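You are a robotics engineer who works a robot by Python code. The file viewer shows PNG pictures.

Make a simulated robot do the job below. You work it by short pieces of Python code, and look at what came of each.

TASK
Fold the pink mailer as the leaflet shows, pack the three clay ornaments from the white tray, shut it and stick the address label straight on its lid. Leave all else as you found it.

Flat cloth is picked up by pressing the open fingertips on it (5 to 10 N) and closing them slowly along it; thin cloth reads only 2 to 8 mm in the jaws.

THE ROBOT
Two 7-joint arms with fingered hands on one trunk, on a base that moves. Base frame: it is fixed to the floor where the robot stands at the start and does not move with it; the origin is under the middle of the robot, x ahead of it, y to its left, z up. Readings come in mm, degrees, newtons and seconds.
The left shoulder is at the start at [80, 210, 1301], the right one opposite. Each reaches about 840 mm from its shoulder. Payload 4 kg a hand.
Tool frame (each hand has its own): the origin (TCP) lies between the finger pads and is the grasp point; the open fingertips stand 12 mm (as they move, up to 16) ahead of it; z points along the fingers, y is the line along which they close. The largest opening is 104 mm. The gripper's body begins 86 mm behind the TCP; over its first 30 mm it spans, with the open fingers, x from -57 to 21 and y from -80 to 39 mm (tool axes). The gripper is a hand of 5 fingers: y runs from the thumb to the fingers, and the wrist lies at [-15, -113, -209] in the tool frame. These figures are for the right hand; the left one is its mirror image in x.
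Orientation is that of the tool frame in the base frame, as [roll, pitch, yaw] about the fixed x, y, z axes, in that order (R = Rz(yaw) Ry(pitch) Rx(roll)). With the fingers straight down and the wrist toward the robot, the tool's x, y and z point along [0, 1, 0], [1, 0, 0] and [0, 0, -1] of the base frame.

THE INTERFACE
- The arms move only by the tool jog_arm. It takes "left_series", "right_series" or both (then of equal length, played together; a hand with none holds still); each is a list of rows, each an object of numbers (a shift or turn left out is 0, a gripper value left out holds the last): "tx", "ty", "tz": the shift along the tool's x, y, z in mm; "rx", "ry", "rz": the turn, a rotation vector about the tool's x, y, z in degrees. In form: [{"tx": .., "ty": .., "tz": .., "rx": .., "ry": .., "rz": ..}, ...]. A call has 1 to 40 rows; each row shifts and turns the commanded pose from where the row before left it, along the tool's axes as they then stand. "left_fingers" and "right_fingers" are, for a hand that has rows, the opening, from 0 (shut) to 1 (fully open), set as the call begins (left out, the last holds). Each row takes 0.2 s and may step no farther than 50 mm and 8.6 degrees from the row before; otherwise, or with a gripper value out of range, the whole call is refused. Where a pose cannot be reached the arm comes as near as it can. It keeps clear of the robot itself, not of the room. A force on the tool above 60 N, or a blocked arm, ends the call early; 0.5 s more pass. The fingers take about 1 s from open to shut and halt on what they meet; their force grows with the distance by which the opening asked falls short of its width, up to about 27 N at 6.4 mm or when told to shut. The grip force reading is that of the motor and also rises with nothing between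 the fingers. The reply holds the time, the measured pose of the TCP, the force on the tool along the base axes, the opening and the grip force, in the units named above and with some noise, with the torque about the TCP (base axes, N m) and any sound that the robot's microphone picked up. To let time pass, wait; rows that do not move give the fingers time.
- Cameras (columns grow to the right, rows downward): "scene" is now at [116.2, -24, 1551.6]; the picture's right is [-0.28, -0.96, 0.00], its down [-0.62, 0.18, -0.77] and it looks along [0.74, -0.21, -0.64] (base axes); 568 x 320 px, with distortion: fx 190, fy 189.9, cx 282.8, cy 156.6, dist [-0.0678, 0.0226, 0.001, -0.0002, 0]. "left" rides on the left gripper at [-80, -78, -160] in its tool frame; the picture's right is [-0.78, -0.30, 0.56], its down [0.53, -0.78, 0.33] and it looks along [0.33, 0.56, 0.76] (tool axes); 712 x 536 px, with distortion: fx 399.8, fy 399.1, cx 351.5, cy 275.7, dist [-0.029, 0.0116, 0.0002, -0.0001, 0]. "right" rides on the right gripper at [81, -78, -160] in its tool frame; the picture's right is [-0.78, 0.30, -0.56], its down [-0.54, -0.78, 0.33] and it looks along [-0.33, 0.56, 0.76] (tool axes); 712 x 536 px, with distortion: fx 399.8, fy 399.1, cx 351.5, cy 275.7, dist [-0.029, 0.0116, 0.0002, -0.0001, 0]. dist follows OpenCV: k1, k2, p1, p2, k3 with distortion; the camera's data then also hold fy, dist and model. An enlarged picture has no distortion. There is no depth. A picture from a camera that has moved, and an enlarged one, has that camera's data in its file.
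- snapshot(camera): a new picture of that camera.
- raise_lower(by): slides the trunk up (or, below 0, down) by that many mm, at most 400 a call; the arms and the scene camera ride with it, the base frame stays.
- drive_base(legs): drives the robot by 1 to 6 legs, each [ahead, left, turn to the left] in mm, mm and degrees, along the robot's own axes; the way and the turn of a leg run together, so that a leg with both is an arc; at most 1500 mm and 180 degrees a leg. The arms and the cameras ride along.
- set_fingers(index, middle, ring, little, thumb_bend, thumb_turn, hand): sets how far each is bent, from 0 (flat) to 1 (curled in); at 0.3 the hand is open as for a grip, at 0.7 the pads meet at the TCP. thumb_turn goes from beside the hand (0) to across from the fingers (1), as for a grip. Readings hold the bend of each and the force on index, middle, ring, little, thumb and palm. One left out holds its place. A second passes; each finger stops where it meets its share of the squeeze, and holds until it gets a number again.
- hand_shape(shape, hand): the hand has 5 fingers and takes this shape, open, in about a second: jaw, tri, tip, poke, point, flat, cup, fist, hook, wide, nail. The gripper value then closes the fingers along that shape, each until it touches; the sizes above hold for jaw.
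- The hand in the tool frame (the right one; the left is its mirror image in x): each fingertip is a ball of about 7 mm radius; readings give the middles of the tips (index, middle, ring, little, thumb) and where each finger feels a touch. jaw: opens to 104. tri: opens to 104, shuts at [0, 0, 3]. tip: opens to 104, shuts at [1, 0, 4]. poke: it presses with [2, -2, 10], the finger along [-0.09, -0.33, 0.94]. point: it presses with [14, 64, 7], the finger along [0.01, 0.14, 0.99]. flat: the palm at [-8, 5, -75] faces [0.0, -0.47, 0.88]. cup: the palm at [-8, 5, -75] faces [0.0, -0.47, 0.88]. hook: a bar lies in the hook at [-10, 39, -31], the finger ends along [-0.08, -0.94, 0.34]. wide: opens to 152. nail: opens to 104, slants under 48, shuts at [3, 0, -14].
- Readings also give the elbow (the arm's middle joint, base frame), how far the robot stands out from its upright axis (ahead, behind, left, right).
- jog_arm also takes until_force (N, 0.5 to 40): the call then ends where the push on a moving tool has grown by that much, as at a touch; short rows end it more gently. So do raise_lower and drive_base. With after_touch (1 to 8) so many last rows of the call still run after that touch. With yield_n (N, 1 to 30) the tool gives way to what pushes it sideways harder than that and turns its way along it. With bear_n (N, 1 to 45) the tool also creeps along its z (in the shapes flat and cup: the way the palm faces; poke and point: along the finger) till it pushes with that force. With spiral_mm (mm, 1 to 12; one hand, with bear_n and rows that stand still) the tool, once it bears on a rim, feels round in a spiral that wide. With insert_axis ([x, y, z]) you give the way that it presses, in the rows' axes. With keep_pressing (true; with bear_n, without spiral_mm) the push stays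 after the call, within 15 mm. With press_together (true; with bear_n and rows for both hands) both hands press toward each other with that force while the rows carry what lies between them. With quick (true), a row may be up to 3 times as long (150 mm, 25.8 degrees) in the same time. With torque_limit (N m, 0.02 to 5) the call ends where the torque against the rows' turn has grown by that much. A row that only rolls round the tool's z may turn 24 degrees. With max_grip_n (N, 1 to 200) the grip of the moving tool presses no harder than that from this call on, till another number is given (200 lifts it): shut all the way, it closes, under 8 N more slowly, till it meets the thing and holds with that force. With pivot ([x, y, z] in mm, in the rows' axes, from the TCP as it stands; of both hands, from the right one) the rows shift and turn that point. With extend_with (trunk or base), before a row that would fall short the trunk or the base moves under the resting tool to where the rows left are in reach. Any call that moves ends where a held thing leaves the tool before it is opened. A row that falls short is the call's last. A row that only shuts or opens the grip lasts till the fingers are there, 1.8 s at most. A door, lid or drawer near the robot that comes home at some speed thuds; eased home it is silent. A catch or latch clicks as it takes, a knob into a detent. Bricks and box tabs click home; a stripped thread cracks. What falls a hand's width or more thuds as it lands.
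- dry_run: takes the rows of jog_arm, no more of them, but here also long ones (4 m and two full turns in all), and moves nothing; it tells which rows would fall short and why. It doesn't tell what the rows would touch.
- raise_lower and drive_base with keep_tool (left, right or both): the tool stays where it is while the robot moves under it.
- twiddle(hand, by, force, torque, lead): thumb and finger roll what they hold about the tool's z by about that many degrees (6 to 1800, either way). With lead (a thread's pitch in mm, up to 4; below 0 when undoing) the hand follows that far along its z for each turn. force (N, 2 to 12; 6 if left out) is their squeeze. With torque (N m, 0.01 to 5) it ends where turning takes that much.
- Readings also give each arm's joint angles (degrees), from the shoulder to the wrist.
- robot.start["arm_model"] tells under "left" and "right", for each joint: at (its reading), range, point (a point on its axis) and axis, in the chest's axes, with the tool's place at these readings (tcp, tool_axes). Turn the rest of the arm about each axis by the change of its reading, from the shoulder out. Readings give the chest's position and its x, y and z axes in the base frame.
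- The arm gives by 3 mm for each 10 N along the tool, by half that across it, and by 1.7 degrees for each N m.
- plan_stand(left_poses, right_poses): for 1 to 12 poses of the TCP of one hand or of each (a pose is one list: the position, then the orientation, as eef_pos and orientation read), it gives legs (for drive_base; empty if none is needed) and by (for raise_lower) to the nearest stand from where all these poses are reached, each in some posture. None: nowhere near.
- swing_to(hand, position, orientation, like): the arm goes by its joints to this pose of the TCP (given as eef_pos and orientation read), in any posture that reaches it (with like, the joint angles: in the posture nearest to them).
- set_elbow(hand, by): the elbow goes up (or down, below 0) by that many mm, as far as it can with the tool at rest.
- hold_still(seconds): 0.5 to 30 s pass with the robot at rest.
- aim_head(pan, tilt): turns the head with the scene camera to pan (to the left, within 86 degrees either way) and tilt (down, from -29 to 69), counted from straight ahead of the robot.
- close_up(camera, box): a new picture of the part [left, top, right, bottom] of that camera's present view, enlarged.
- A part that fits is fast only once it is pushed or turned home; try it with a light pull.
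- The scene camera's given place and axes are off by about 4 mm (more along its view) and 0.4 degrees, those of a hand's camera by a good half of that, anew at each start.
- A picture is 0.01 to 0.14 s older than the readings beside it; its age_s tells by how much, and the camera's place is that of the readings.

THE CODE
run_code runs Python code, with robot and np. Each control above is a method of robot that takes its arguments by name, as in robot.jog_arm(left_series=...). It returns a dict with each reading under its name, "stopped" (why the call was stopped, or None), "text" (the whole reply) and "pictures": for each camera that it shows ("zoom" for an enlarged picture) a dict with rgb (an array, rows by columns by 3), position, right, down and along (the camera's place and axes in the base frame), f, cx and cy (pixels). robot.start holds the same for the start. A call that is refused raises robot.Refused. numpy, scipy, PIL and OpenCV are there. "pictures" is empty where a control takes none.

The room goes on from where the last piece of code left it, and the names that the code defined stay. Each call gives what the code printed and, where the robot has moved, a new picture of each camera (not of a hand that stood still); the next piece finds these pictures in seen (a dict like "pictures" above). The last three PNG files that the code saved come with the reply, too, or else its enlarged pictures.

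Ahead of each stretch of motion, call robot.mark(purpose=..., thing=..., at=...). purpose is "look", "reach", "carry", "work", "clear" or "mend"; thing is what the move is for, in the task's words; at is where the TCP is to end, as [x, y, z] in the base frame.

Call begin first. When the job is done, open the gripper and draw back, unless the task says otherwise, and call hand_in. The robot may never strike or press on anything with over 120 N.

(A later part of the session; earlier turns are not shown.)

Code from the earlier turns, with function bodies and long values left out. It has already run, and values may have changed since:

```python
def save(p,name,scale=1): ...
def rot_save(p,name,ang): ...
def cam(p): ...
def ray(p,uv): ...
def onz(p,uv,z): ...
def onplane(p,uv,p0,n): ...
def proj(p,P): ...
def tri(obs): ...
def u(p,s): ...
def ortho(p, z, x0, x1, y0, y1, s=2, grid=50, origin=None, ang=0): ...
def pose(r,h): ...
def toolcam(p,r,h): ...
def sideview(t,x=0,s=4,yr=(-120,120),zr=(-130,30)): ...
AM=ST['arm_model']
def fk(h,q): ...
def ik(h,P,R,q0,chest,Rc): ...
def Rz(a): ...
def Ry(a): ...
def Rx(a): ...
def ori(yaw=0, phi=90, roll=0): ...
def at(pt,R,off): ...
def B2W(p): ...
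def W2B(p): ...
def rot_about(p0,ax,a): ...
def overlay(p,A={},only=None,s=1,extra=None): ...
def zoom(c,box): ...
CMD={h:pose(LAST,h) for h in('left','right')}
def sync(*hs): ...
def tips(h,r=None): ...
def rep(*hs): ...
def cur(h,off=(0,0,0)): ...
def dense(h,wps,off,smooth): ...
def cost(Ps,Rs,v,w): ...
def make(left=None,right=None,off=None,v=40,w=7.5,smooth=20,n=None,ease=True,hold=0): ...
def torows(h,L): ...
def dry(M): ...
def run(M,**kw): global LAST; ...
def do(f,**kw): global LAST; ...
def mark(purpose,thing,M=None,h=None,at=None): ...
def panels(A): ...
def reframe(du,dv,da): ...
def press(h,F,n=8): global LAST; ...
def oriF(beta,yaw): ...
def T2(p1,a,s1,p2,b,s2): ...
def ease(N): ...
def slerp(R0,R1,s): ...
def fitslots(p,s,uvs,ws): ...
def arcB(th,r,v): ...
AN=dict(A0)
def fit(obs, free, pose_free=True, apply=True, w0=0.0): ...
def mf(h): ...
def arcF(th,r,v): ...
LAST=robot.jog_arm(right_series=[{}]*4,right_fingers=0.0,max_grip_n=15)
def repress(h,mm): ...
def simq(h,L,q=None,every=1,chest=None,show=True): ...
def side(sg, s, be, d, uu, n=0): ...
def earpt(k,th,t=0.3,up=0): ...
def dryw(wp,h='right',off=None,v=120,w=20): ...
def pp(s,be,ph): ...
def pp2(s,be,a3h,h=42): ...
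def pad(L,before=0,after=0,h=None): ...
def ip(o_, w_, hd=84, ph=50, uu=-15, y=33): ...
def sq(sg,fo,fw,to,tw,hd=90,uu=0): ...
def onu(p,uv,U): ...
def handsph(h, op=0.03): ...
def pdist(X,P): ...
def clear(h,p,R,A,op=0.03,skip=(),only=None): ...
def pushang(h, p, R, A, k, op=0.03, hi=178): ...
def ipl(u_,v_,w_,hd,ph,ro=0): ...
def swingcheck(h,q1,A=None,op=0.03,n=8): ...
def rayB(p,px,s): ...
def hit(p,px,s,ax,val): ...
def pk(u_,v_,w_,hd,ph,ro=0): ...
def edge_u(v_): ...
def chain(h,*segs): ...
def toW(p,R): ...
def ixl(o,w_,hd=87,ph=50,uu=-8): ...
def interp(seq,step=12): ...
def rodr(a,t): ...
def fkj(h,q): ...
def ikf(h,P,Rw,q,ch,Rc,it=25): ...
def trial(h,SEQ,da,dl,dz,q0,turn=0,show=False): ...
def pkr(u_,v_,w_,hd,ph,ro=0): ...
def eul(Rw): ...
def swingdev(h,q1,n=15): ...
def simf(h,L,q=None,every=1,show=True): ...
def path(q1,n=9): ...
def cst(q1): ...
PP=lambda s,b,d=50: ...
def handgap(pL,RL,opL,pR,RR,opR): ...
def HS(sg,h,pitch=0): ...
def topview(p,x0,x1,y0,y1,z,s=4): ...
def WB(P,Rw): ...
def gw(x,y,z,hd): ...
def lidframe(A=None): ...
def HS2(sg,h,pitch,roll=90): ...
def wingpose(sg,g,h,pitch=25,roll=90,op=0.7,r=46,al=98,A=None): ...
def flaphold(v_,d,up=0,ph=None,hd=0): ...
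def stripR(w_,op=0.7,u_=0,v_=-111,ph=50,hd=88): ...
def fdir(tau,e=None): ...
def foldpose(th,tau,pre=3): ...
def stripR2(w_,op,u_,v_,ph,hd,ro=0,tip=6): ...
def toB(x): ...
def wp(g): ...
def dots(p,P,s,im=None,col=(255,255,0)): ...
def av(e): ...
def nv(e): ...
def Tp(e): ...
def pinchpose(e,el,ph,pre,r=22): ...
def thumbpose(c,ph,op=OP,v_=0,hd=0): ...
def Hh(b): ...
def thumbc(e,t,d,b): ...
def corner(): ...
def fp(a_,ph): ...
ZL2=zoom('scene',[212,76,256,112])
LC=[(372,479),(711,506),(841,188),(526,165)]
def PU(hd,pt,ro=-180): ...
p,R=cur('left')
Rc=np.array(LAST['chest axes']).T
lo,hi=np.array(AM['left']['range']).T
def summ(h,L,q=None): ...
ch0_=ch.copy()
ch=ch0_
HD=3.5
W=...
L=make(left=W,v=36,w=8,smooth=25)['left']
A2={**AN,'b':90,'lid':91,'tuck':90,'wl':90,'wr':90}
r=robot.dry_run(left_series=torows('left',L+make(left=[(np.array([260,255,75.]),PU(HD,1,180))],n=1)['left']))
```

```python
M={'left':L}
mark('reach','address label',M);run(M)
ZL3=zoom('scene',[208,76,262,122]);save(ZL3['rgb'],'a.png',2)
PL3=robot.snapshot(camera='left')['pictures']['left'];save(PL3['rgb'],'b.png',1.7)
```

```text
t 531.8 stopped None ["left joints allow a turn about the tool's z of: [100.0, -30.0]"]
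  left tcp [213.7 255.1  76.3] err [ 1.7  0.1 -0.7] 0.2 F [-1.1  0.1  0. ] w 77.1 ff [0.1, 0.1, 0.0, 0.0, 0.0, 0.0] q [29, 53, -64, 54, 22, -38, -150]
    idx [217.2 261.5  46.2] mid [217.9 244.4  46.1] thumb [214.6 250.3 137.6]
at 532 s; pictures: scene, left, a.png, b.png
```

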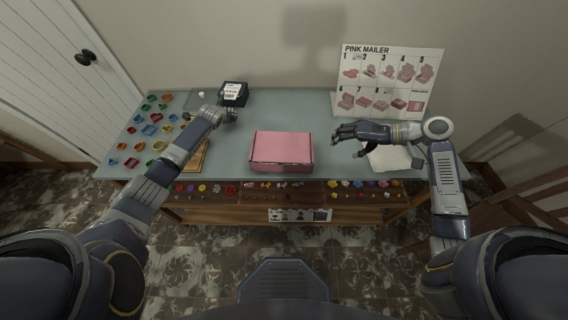

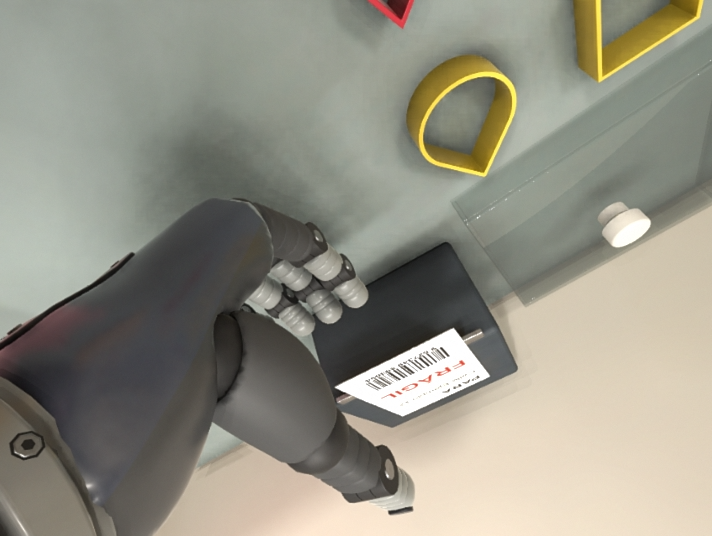

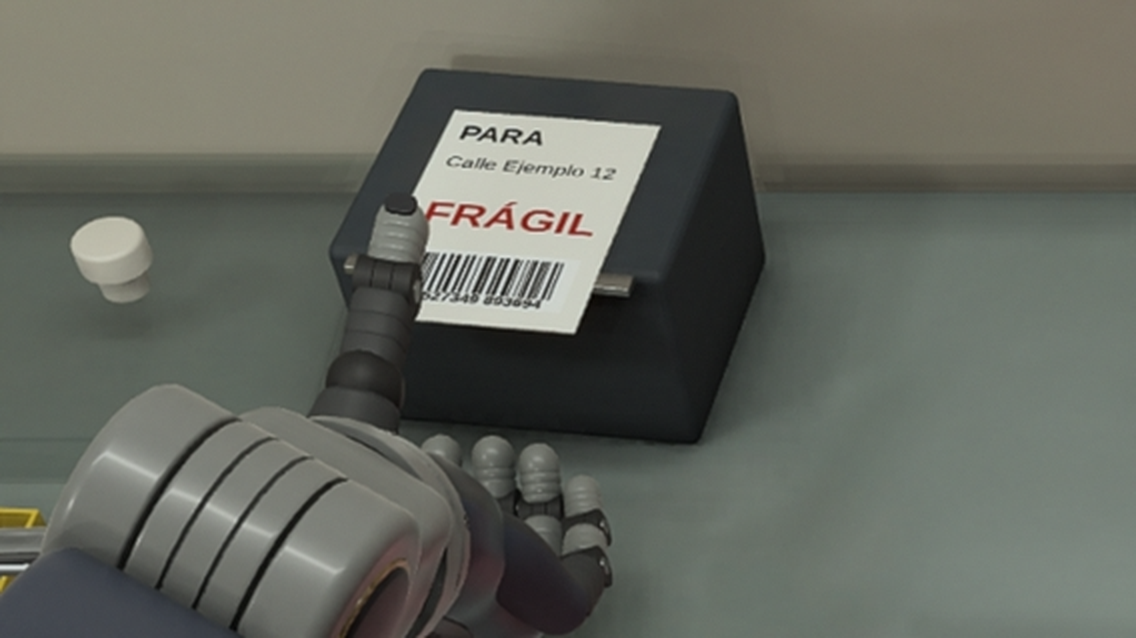

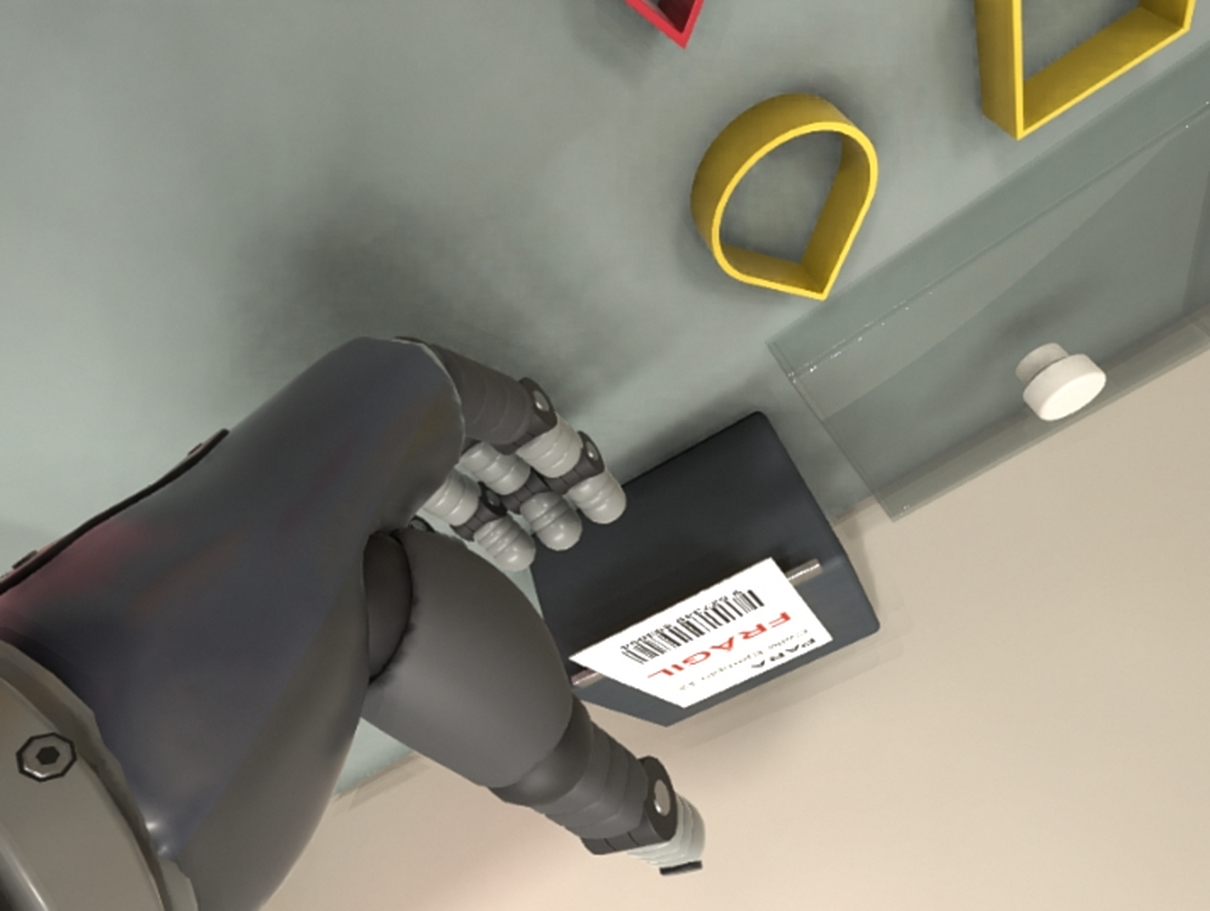

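```python
LH=[(772,558),(569,658),(684,708),(832,640)]
PLAB=[]
for c,c1 in zip(LC,LH):
    X,e=tri([(ZL2,u(c,2.4)),(PL3,u(c1,1.7))]);PLAB.append(W2B(X));print(W2B(X),e)
PLAB=np.array(PLAB);print([np.linalg.norm(PLAB[i]-PLAB[(i+1)%4]).round(1) for i in range(4)])
X,e=tri([(ZL2,u((358,402),2.4)),(PL3,u((815,559),1.7))]);print('bar',W2B(X),e)
print([hit(PL3,c,1.7,2,PLAB[:,2].mean()).round(1) for c in LH])
zz=zoom('left',[320,305,510,435]);save(zz['rgb'],'b.png',1.7)
ZB=zoom('scene',[238,122,326,180]);save(ZB['rgb'],'a.png',2.4)
RB=robot.snapshot(camera='right')['pictures']['right'];ZRB=zoom('right',[170,140,410,410]);save(ZRB['rgb'],'c.png',1.6)
```

```text
[254.9 294.6  73. ] [0.4, 0.4]
[248.9 218.1  72.8] [0.0, 0.0]
[362.  208.5  74.6] [0.4, 0.4]
[367.7 284.4  74.7] [0.2, 0.2]
[np.float64(76.7), np.float64(113.5), np.float64(76.2), np.float64(113.3)]
bar [282.3 304.2  70.8] [1.0, 1.0]
[array([253.9, 294.9,  73.8]), array([246.6, 219.3,  73.8]), array([364. , 207.5,  73.8]), array([370.5, 283.9,  73.8])]
at 532 s; pictures: b.png, a.png, c.png
```

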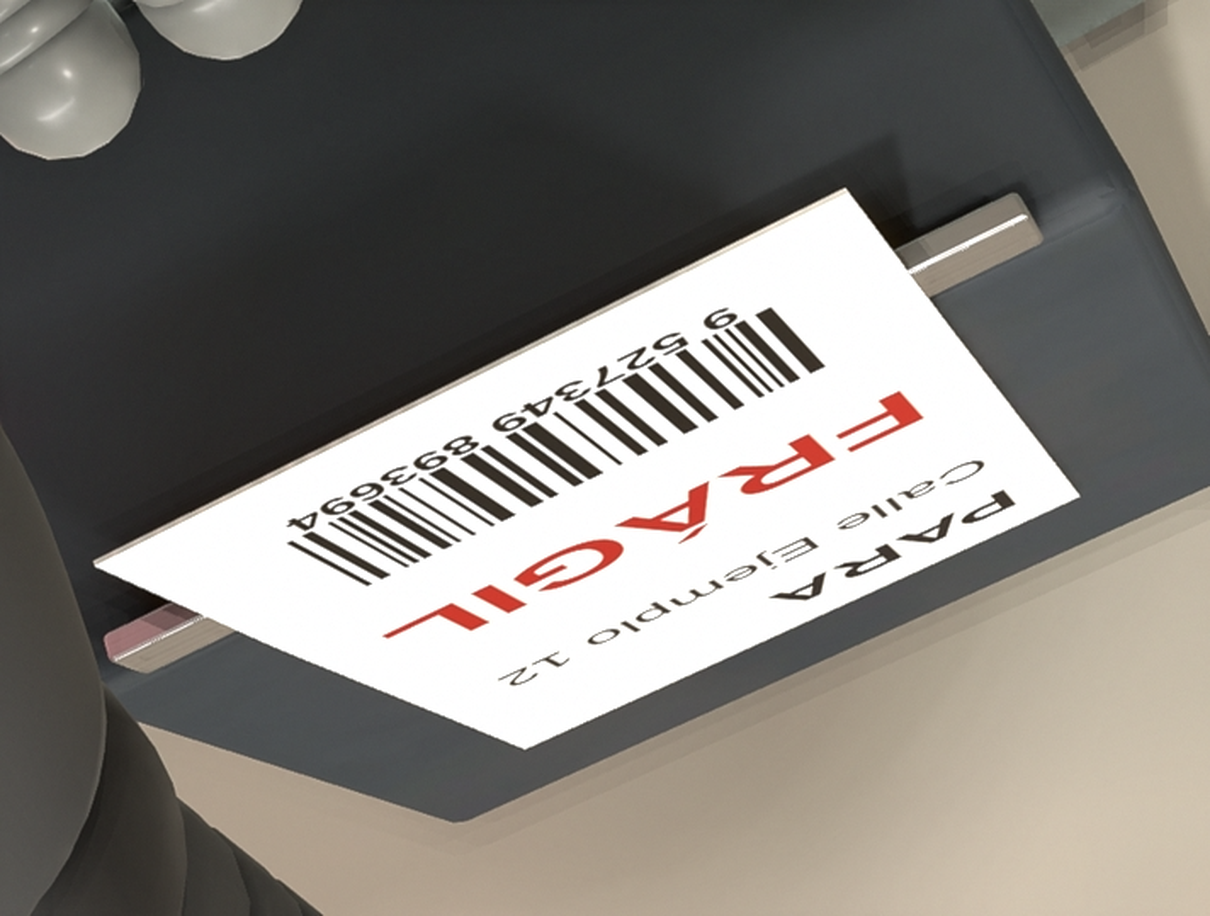

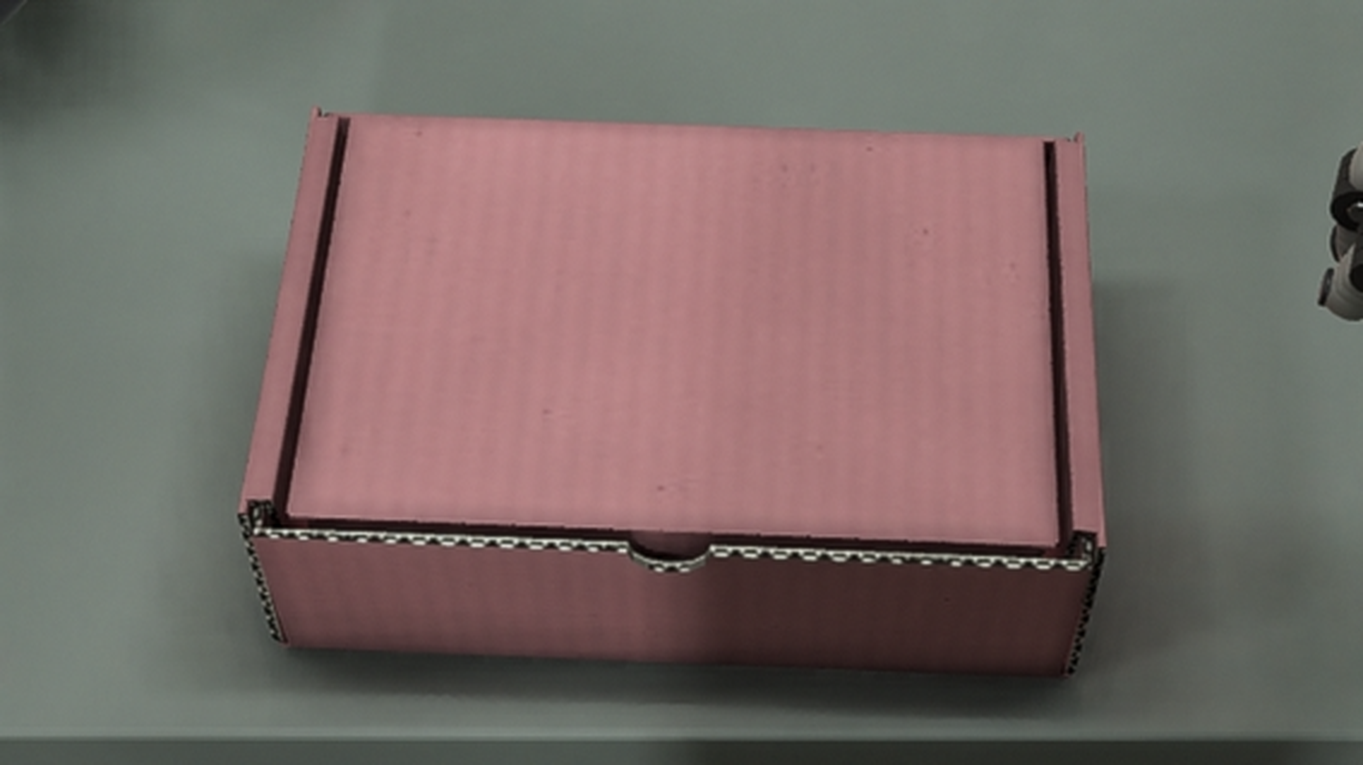

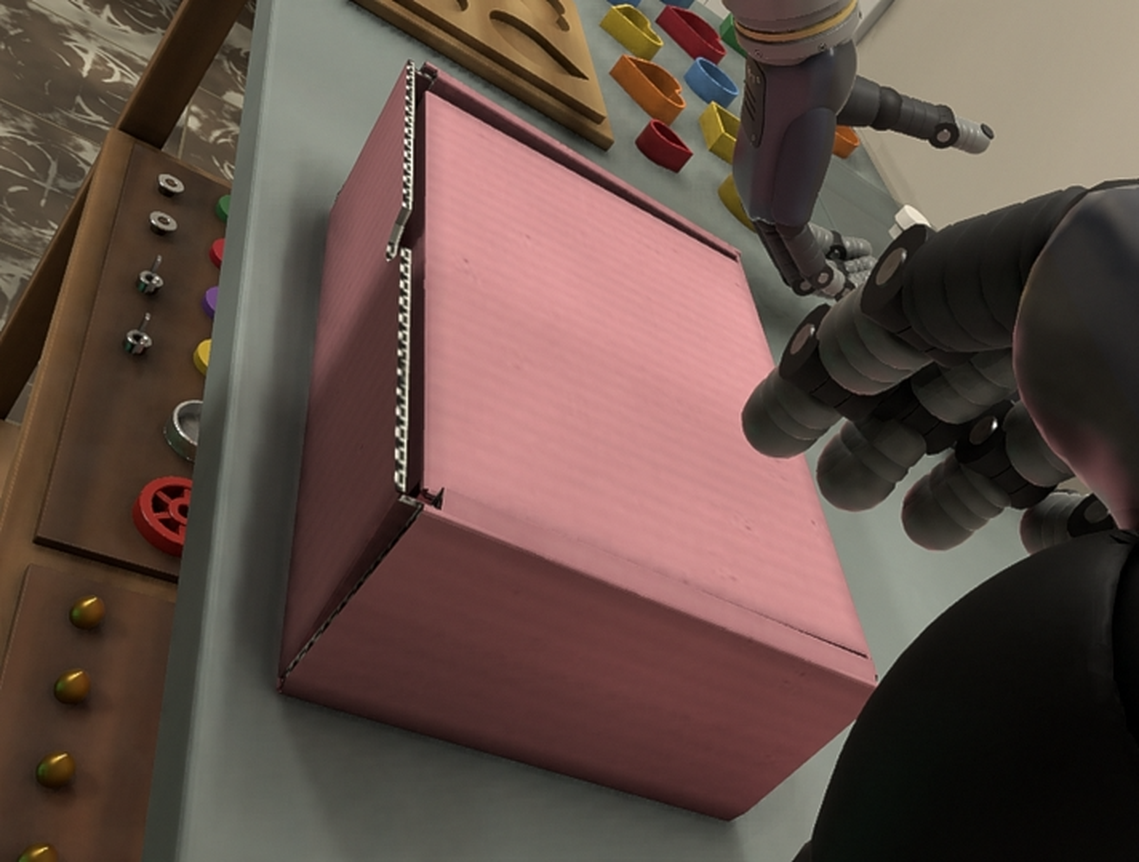

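```python
M={'left':pad(make(left=[(np.array([240,256.3,73.2]),PU(HD,0.5,180)),(np.array([259,255.2,72.5]),PU(HD,0,180))],v=13,w=5,smooth=5)['left'],0,1)}
print(summ('left',M['left'])[1])
mark('reach','address label',M);run(M,left_fingers=0.25)
zz=zoom('left',[240,230,480,430]);save(zz['rgb'],'b.png',1.6)
ZL3=zoom('scene',[212,76,256,112]);save(ZL3['rgb'],'a.png',2)
```

```text
n 6 q [18, 60, -61, 33, 30, -28, -154] j6 -37..-27 step 5 marg 17 e 0.2 elbow [-240.  286.  233.] minw 207
t 533.5 stopped None ["left joints allow a turn about the tool's z of: [60.0, -10.0]"]
  left tcp [259.9 256.2  72.7] err [0.9 1.  0.2] 0.1 F [-0.1  0.8 -0.1] w 26.3 ff [0.0, 0.1, 0.0, 0.1, 0.0, 0.1] q [19, 60, -62, 34, 30, -28, -154]
    idx [263.7 262.6  54.2] mid [262.8 244.8  53.8] thumb [262.9 256.6  92.5]
at 533 s; pictures: scene, left, b.png, a.png
```

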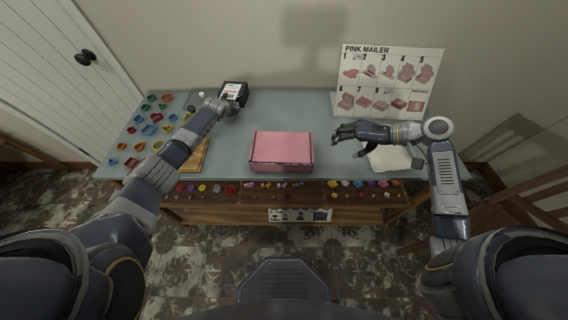

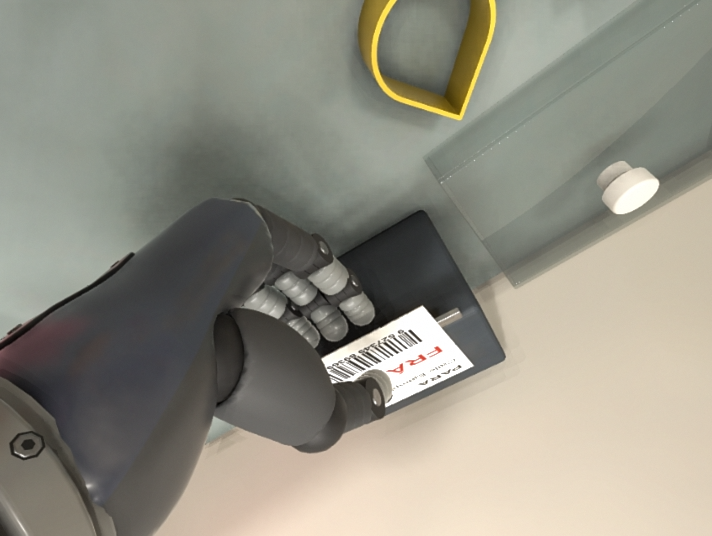

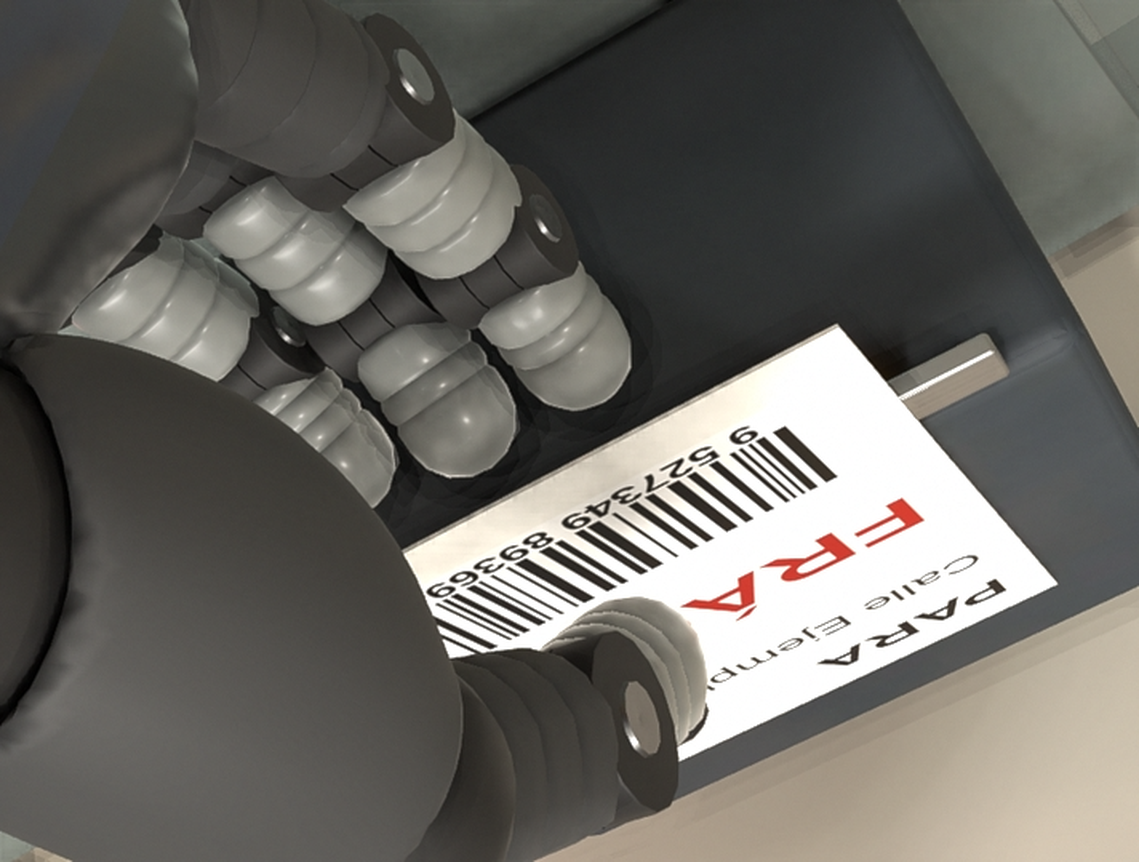

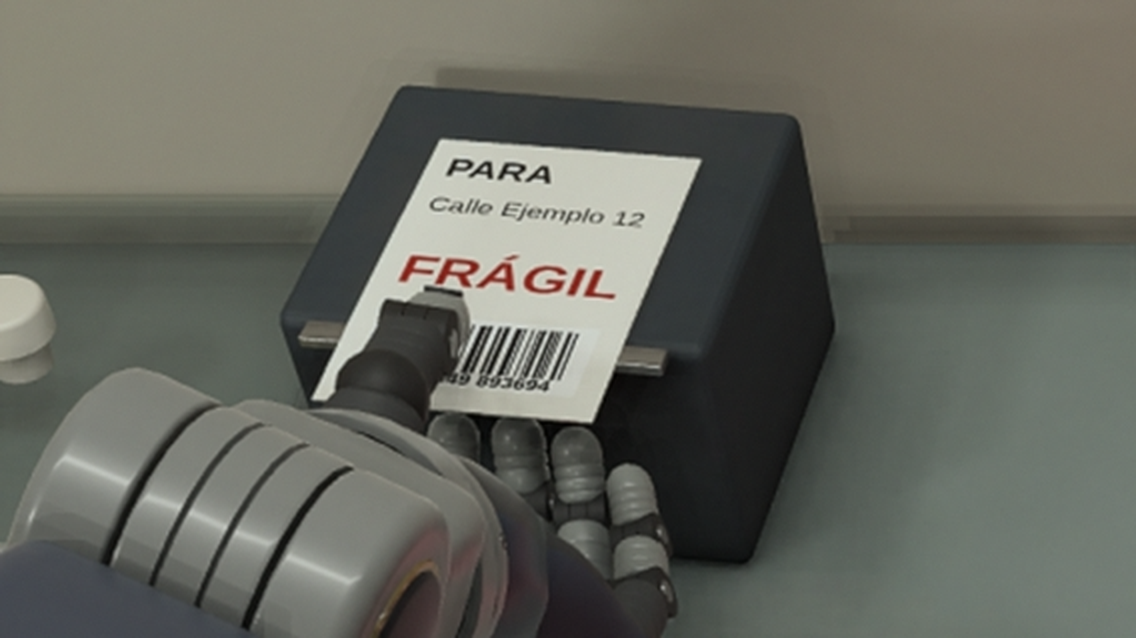

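```python
M={'left':[CMD['left']]*5}
mark('reach','address label',M);run(M,left_fingers=0,max_grip_n=12)
print(LAST['left_fingertips'],LAST['left_touch'],LAST['left_finger_force'])
zz=zoom('left',[240,230,480,430]);save(zz['rgb'],'b.png',1.6)
ZL3=zoom('scene',[212,76,256,112]);save(ZL3['rgb'],'a.png',2)
```

```text
t 535.4 stopped None ["left joints allow a turn about the tool's z of: [60.0, -10.0]"]
  left tcp [260.6 256.2  72.2] err [ 1.6  1.  -0.3] 0.1 F [ 1.2  0.4 -0.2] w 0.1 ff [5.8, 3.8, 0.0, 0.1, 9.4, 0.1] q [19, 60, -62, 34, 30, -28, -154]
    idx [264.3 262.3  67.9] mid [264.8 246.4  68. ] thumb [262.4 256.   79. ]
[[-5.9, 4.3, 4.1], [10.0, 4.2, 3.7], [27.3, 0.1, -1.2], [41.8, 1.8, -12.0], [0.3, -6.8, 1.8]] [[-6.6, -1.2, 3.7], [10.5, -1.1, 4.5], None, None, [-0.1, -2.1, 1.6]] 11.8
at 535 s; pictures: scene, left, b.png, a.png
```

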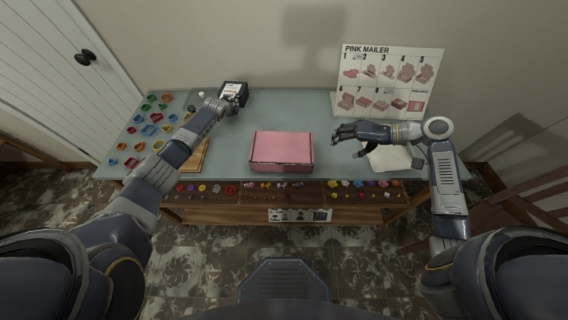

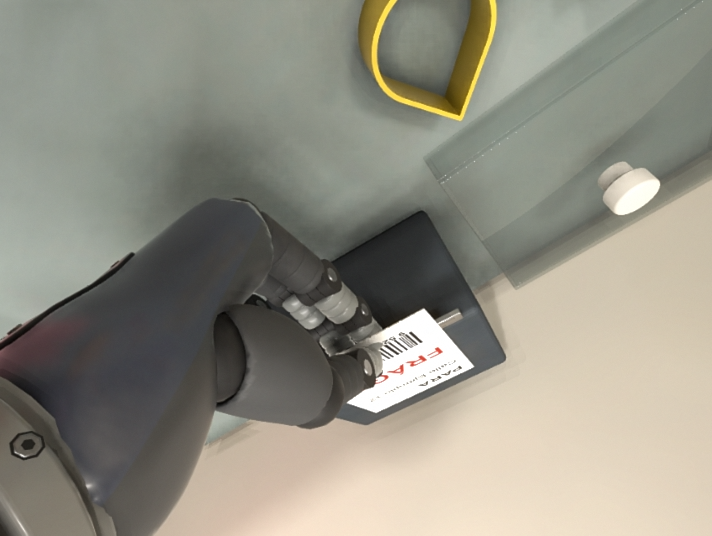

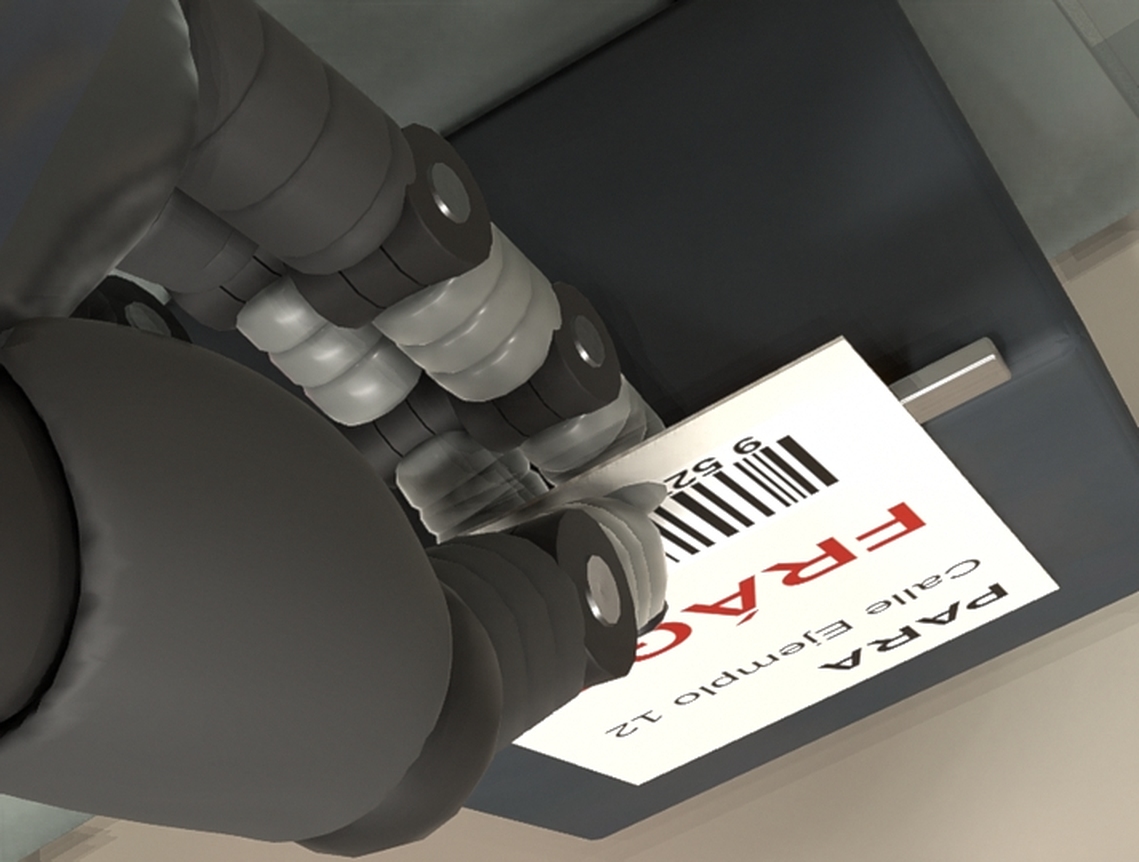

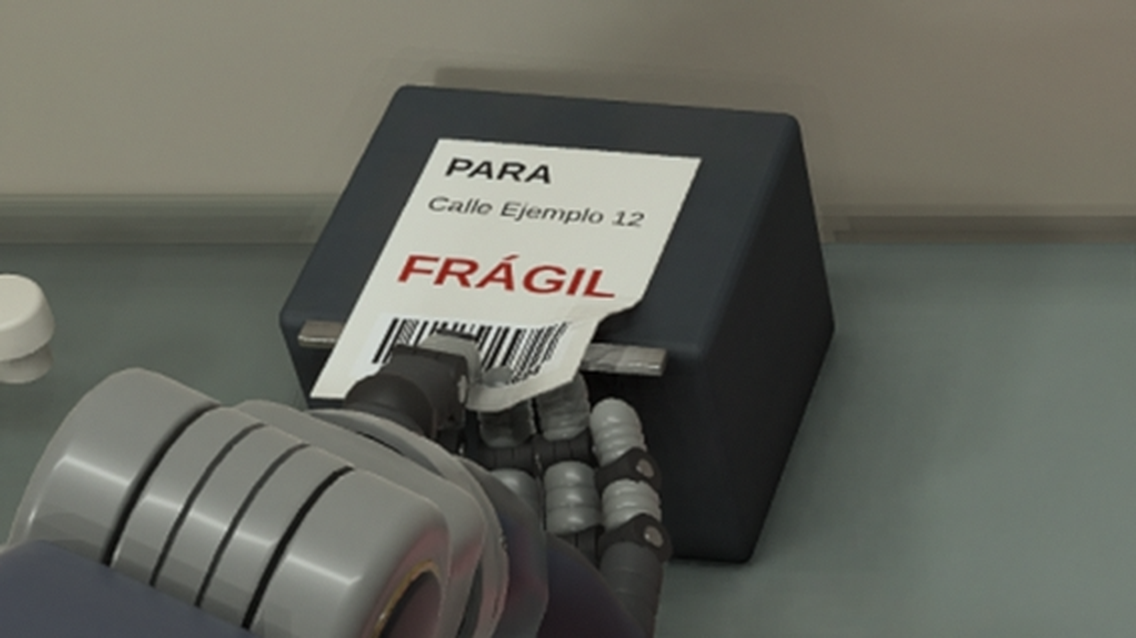

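```python
zs=zoom('scene',[222,88,246,104]);save(zs['rgb'],'a.png',2)
zr=zoom('right',[300,130,400,230]);save(zr['rgb'],'b.png',1.5)
print(LAST['text'])
```

```text
t: 535.4
left_eef_pos: [800.4, -9.4, 895.2]
left_orientation: [-90.1, 0.0, -79.1]
left_wrist_force: [1.1, 0.5, -0.2]
left_mean force: [0.1, -0.11, 0.08]
left_ft_torque: [0.03, 0.01, 0.01]
left_width: 0.1
left_finger_force: 11.8
left_shape: jaw
left_bend: [0.71, 0.71, 0.72, 0.72, 0.69, 1.0]
left_finger forces: [5.8, 3.8, 0.0, 0.1, 9.4, 0.1]
left_fingertips: [[-5.9, 4.3, 4.1], [10.0, 4.2, 3.7], [27.3, 0.1, -1.2], [41.8, 1.8, -12.0], [0.3, -6.8, 1.8]]
left_touch: [[-6.6, -1.2, 3.7], [10.5, -1.1, 4.5], -, -, [-0.1, -2.1, 1.6]]
left_joint angles: [18.8, 59.5, -61.6, 34.3, 29.8, -28.4, -154.2]
left_elbow: [298.3, -41.6, 1054.0]
right_eef_pos: [537.6, -512.1, 961.6]
right_orientation: [151.9, 0.0, 172.4]
right_wrist_force: [0.5, 1.1, 0.4]
right_mean force: [-0.06, -0.2, -0.1]
right_ft_torque: [0.0, -0.02, 0.0]
right_width: 70.1
right_finger_force: 0.1
right_shape: jaw
right_bend: [0.42, 0.42, 0.42, 0.42, 0.43, 0.99]
right_finger forces: [0.0, 0.1, 0.0, 0.0, 0.0, 0.1]
right_fingertips: [[5.4, 43.7, 4.0], [-11.0, 43.3, 3.9], [-28.2, 43.9, 0.0], [-42.9, 45.6, -12.2], [-1.0, -44.7, 3.0]]
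right_joint angles: [64.7, 40.1, -55.5, 87.8, 96.2, -86.4, -66.6]
right_elbow: [249.7, -754.2, 980.7]
left joints allow a turn about the tool's z of: [60.0, -10.0]
trunk travel left (down, up): [-590.0, 250.0]
robot x, y, heading: [44.6, -400.2, 10.0]
stands out: [828.0, 270.0, 379.0, 448.0]
chest position: [46.0, -399.6, 1214.2]
chest axes: [[0.9845, 0.1755, -0.0033], [-0.1755, 0.9845, 0.0003], [0.0033, 0.0003, 1.0]]
head pan, tilt: [0.0, 55.0]
at 535 s; pictures: a.png, b.png
```

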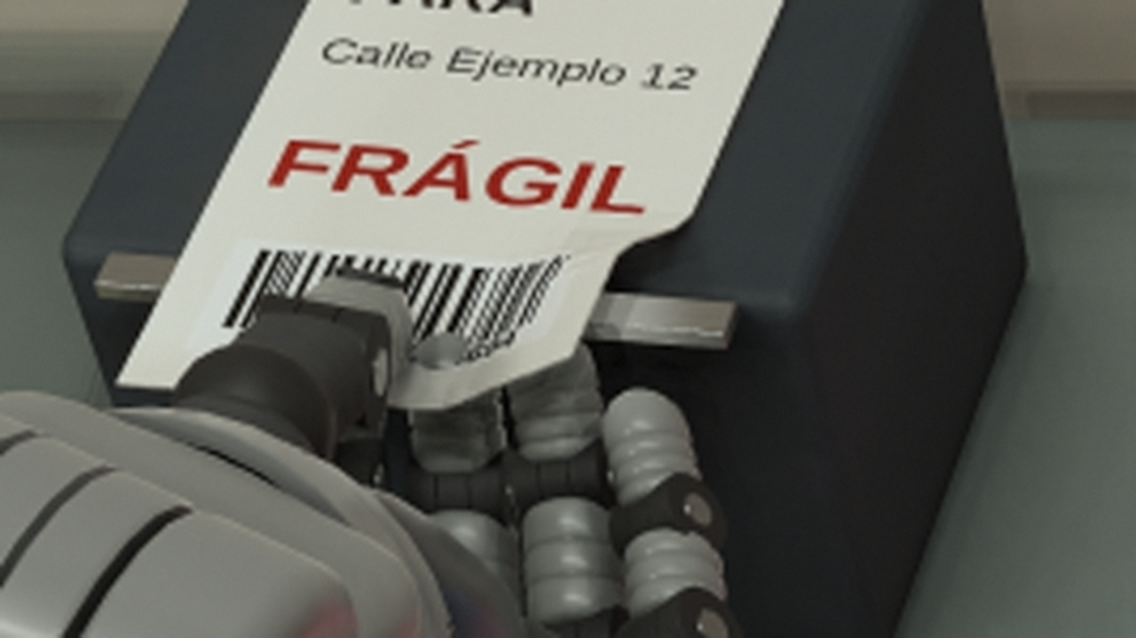

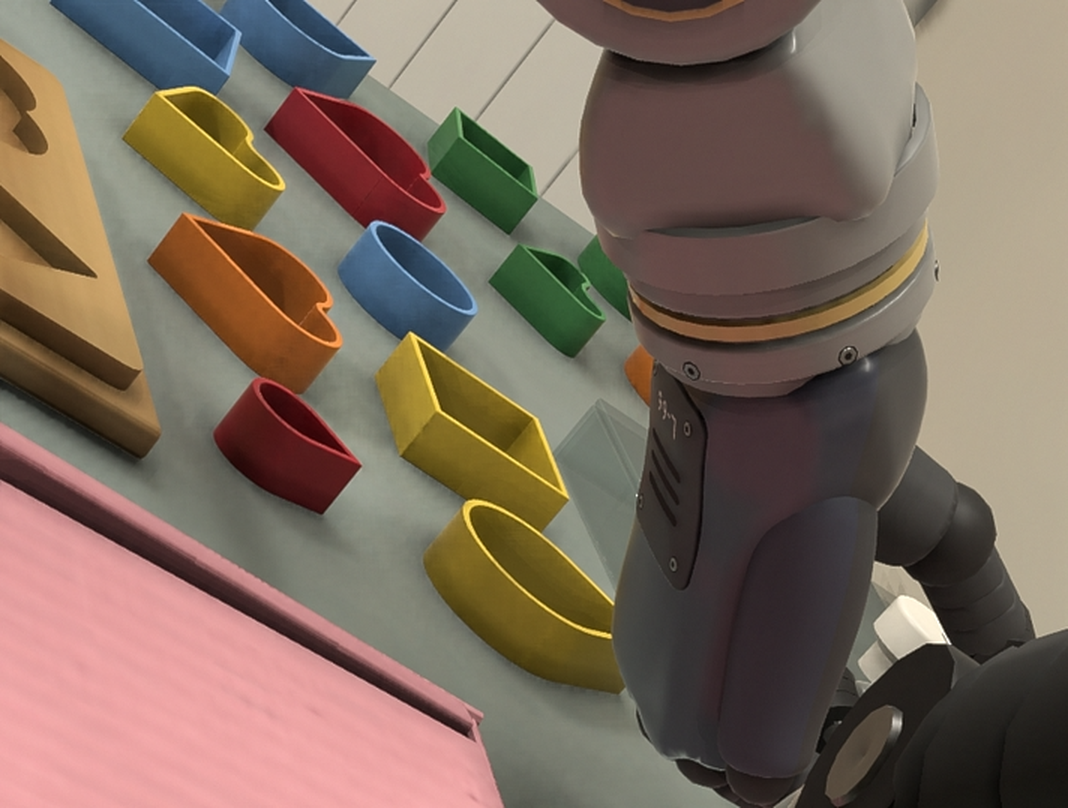

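```python
mark('mend','address label',at=CMD['left'][0])
do('set_fingers',ring=0.56,little=0.56,hand='left');rep('left');print(LAST['left_fingertips'],LAST['left_touch'],LAST['left_bend'])
zs=zoom('scene',[218,82,250,106]);save(zs['rgb'],'a.png',2)
zz=zoom('left',[240,230,480,430]);save(zz['rgb'],'b.png',1.6)
```

```text
t 537.1 stopped None []
  left tcp [259.5 255.8  72.1] err [ 0.5  0.6 -0.4] 0.3 F [4.1 1.2 1.1] w 0.1 ff [5.9, 3.7, 0.1, 0.0, 9.1, 0.1] q [19, 59, -62, 35, 29, -29, -154]
    idx [263.3 262.   67.8] mid [263.7 246.1  67.9] thumb [261.3 255.6  78.9]
[[-5.9, 4.3, 4.1], [10.0, 4.2, 3.7], [25.5, 8.4, 0.5], [43.4, 9.3, -12.4], [0.3, -6.8, 1.8]] [[-6.5, -1.3, 3.4], [9.8, -0.2, 4.3], None, None, [0.0, -2.0, 2.3]] [0.71, 0.71, 0.7, 0.7, 0.69, 1.0]
at 537 s; pictures: scene, left, a.png, b.png
```

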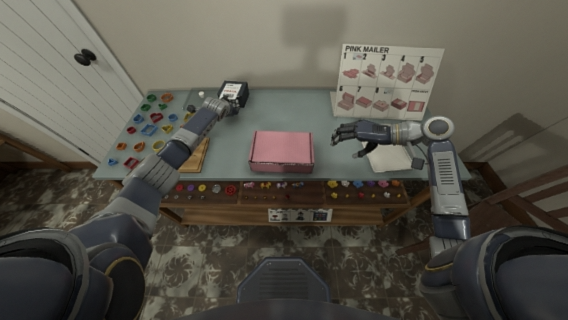

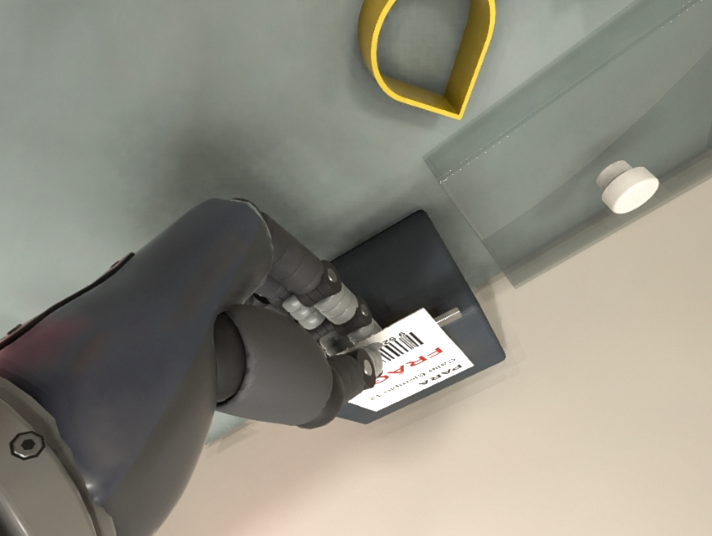

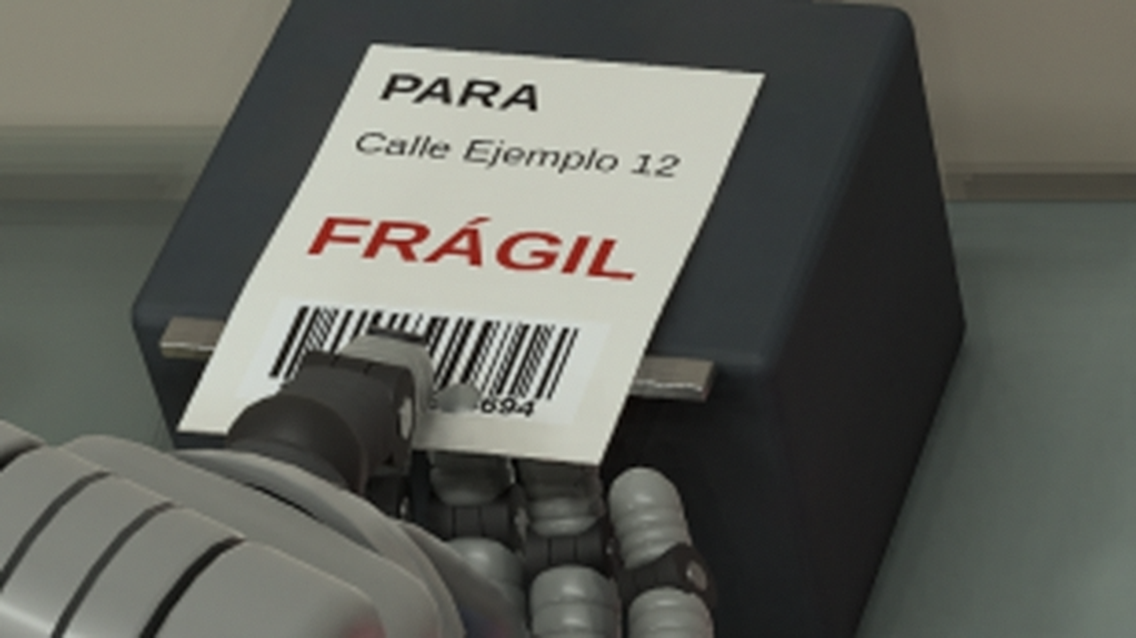

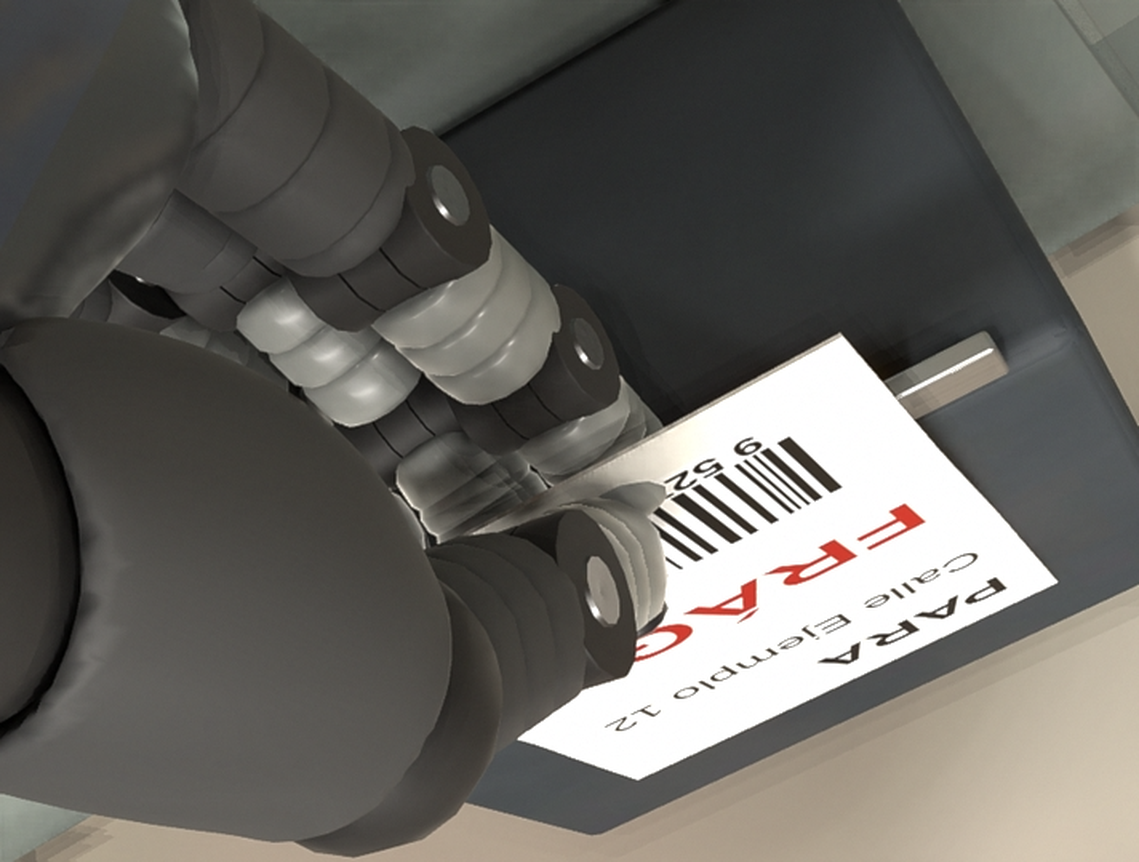

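```python
p,R=cur('left')
W=[(p+[3.5,0,8],R),(p+[9.5,-0.5,25],PU(HD,2,180))]
M={'left':pad(make(left=W,v=6,w=5,smooth=3)['left'],0,2)}
print(summ('left',M['left'])[1])
mark('work','address label (peel it off)',M);run(M)
zs=zoom('scene',[212,74,256,110]);save(zs['rgb'],'a.png',2)
zz=zoom('left',[240,200,520,430]);save(zz['rgb'],'b.png',1.6)
```

```text
n 8 q [17, 64, -61, 32, 35, -32, -158] j6 -32..-28 step 2 marg 13 e 0.2 elbow [-229.  285.  250.] minw 234
t 538.7 stopped None ["left joints allow a turn about the tool's z of: [70.0, -20.0]"]
  left tcp [269.6 254.   97.1] err [ 1.1 -0.7 -0.4] 0.3 F [ 0.4 -0.2  0.1] w 0.1 ff [6.2, 3.6, 0.0, 0.0, 9.7, 0.1] q [18, 63, -61, 34, 34, -33, -157]
    idx [272.8 260.4  93.8] mid [274.6 244.3  93. ] thumb [271.7 253.8 103.8]
at 539 s; pictures: scene, left, a.png, b.png
```

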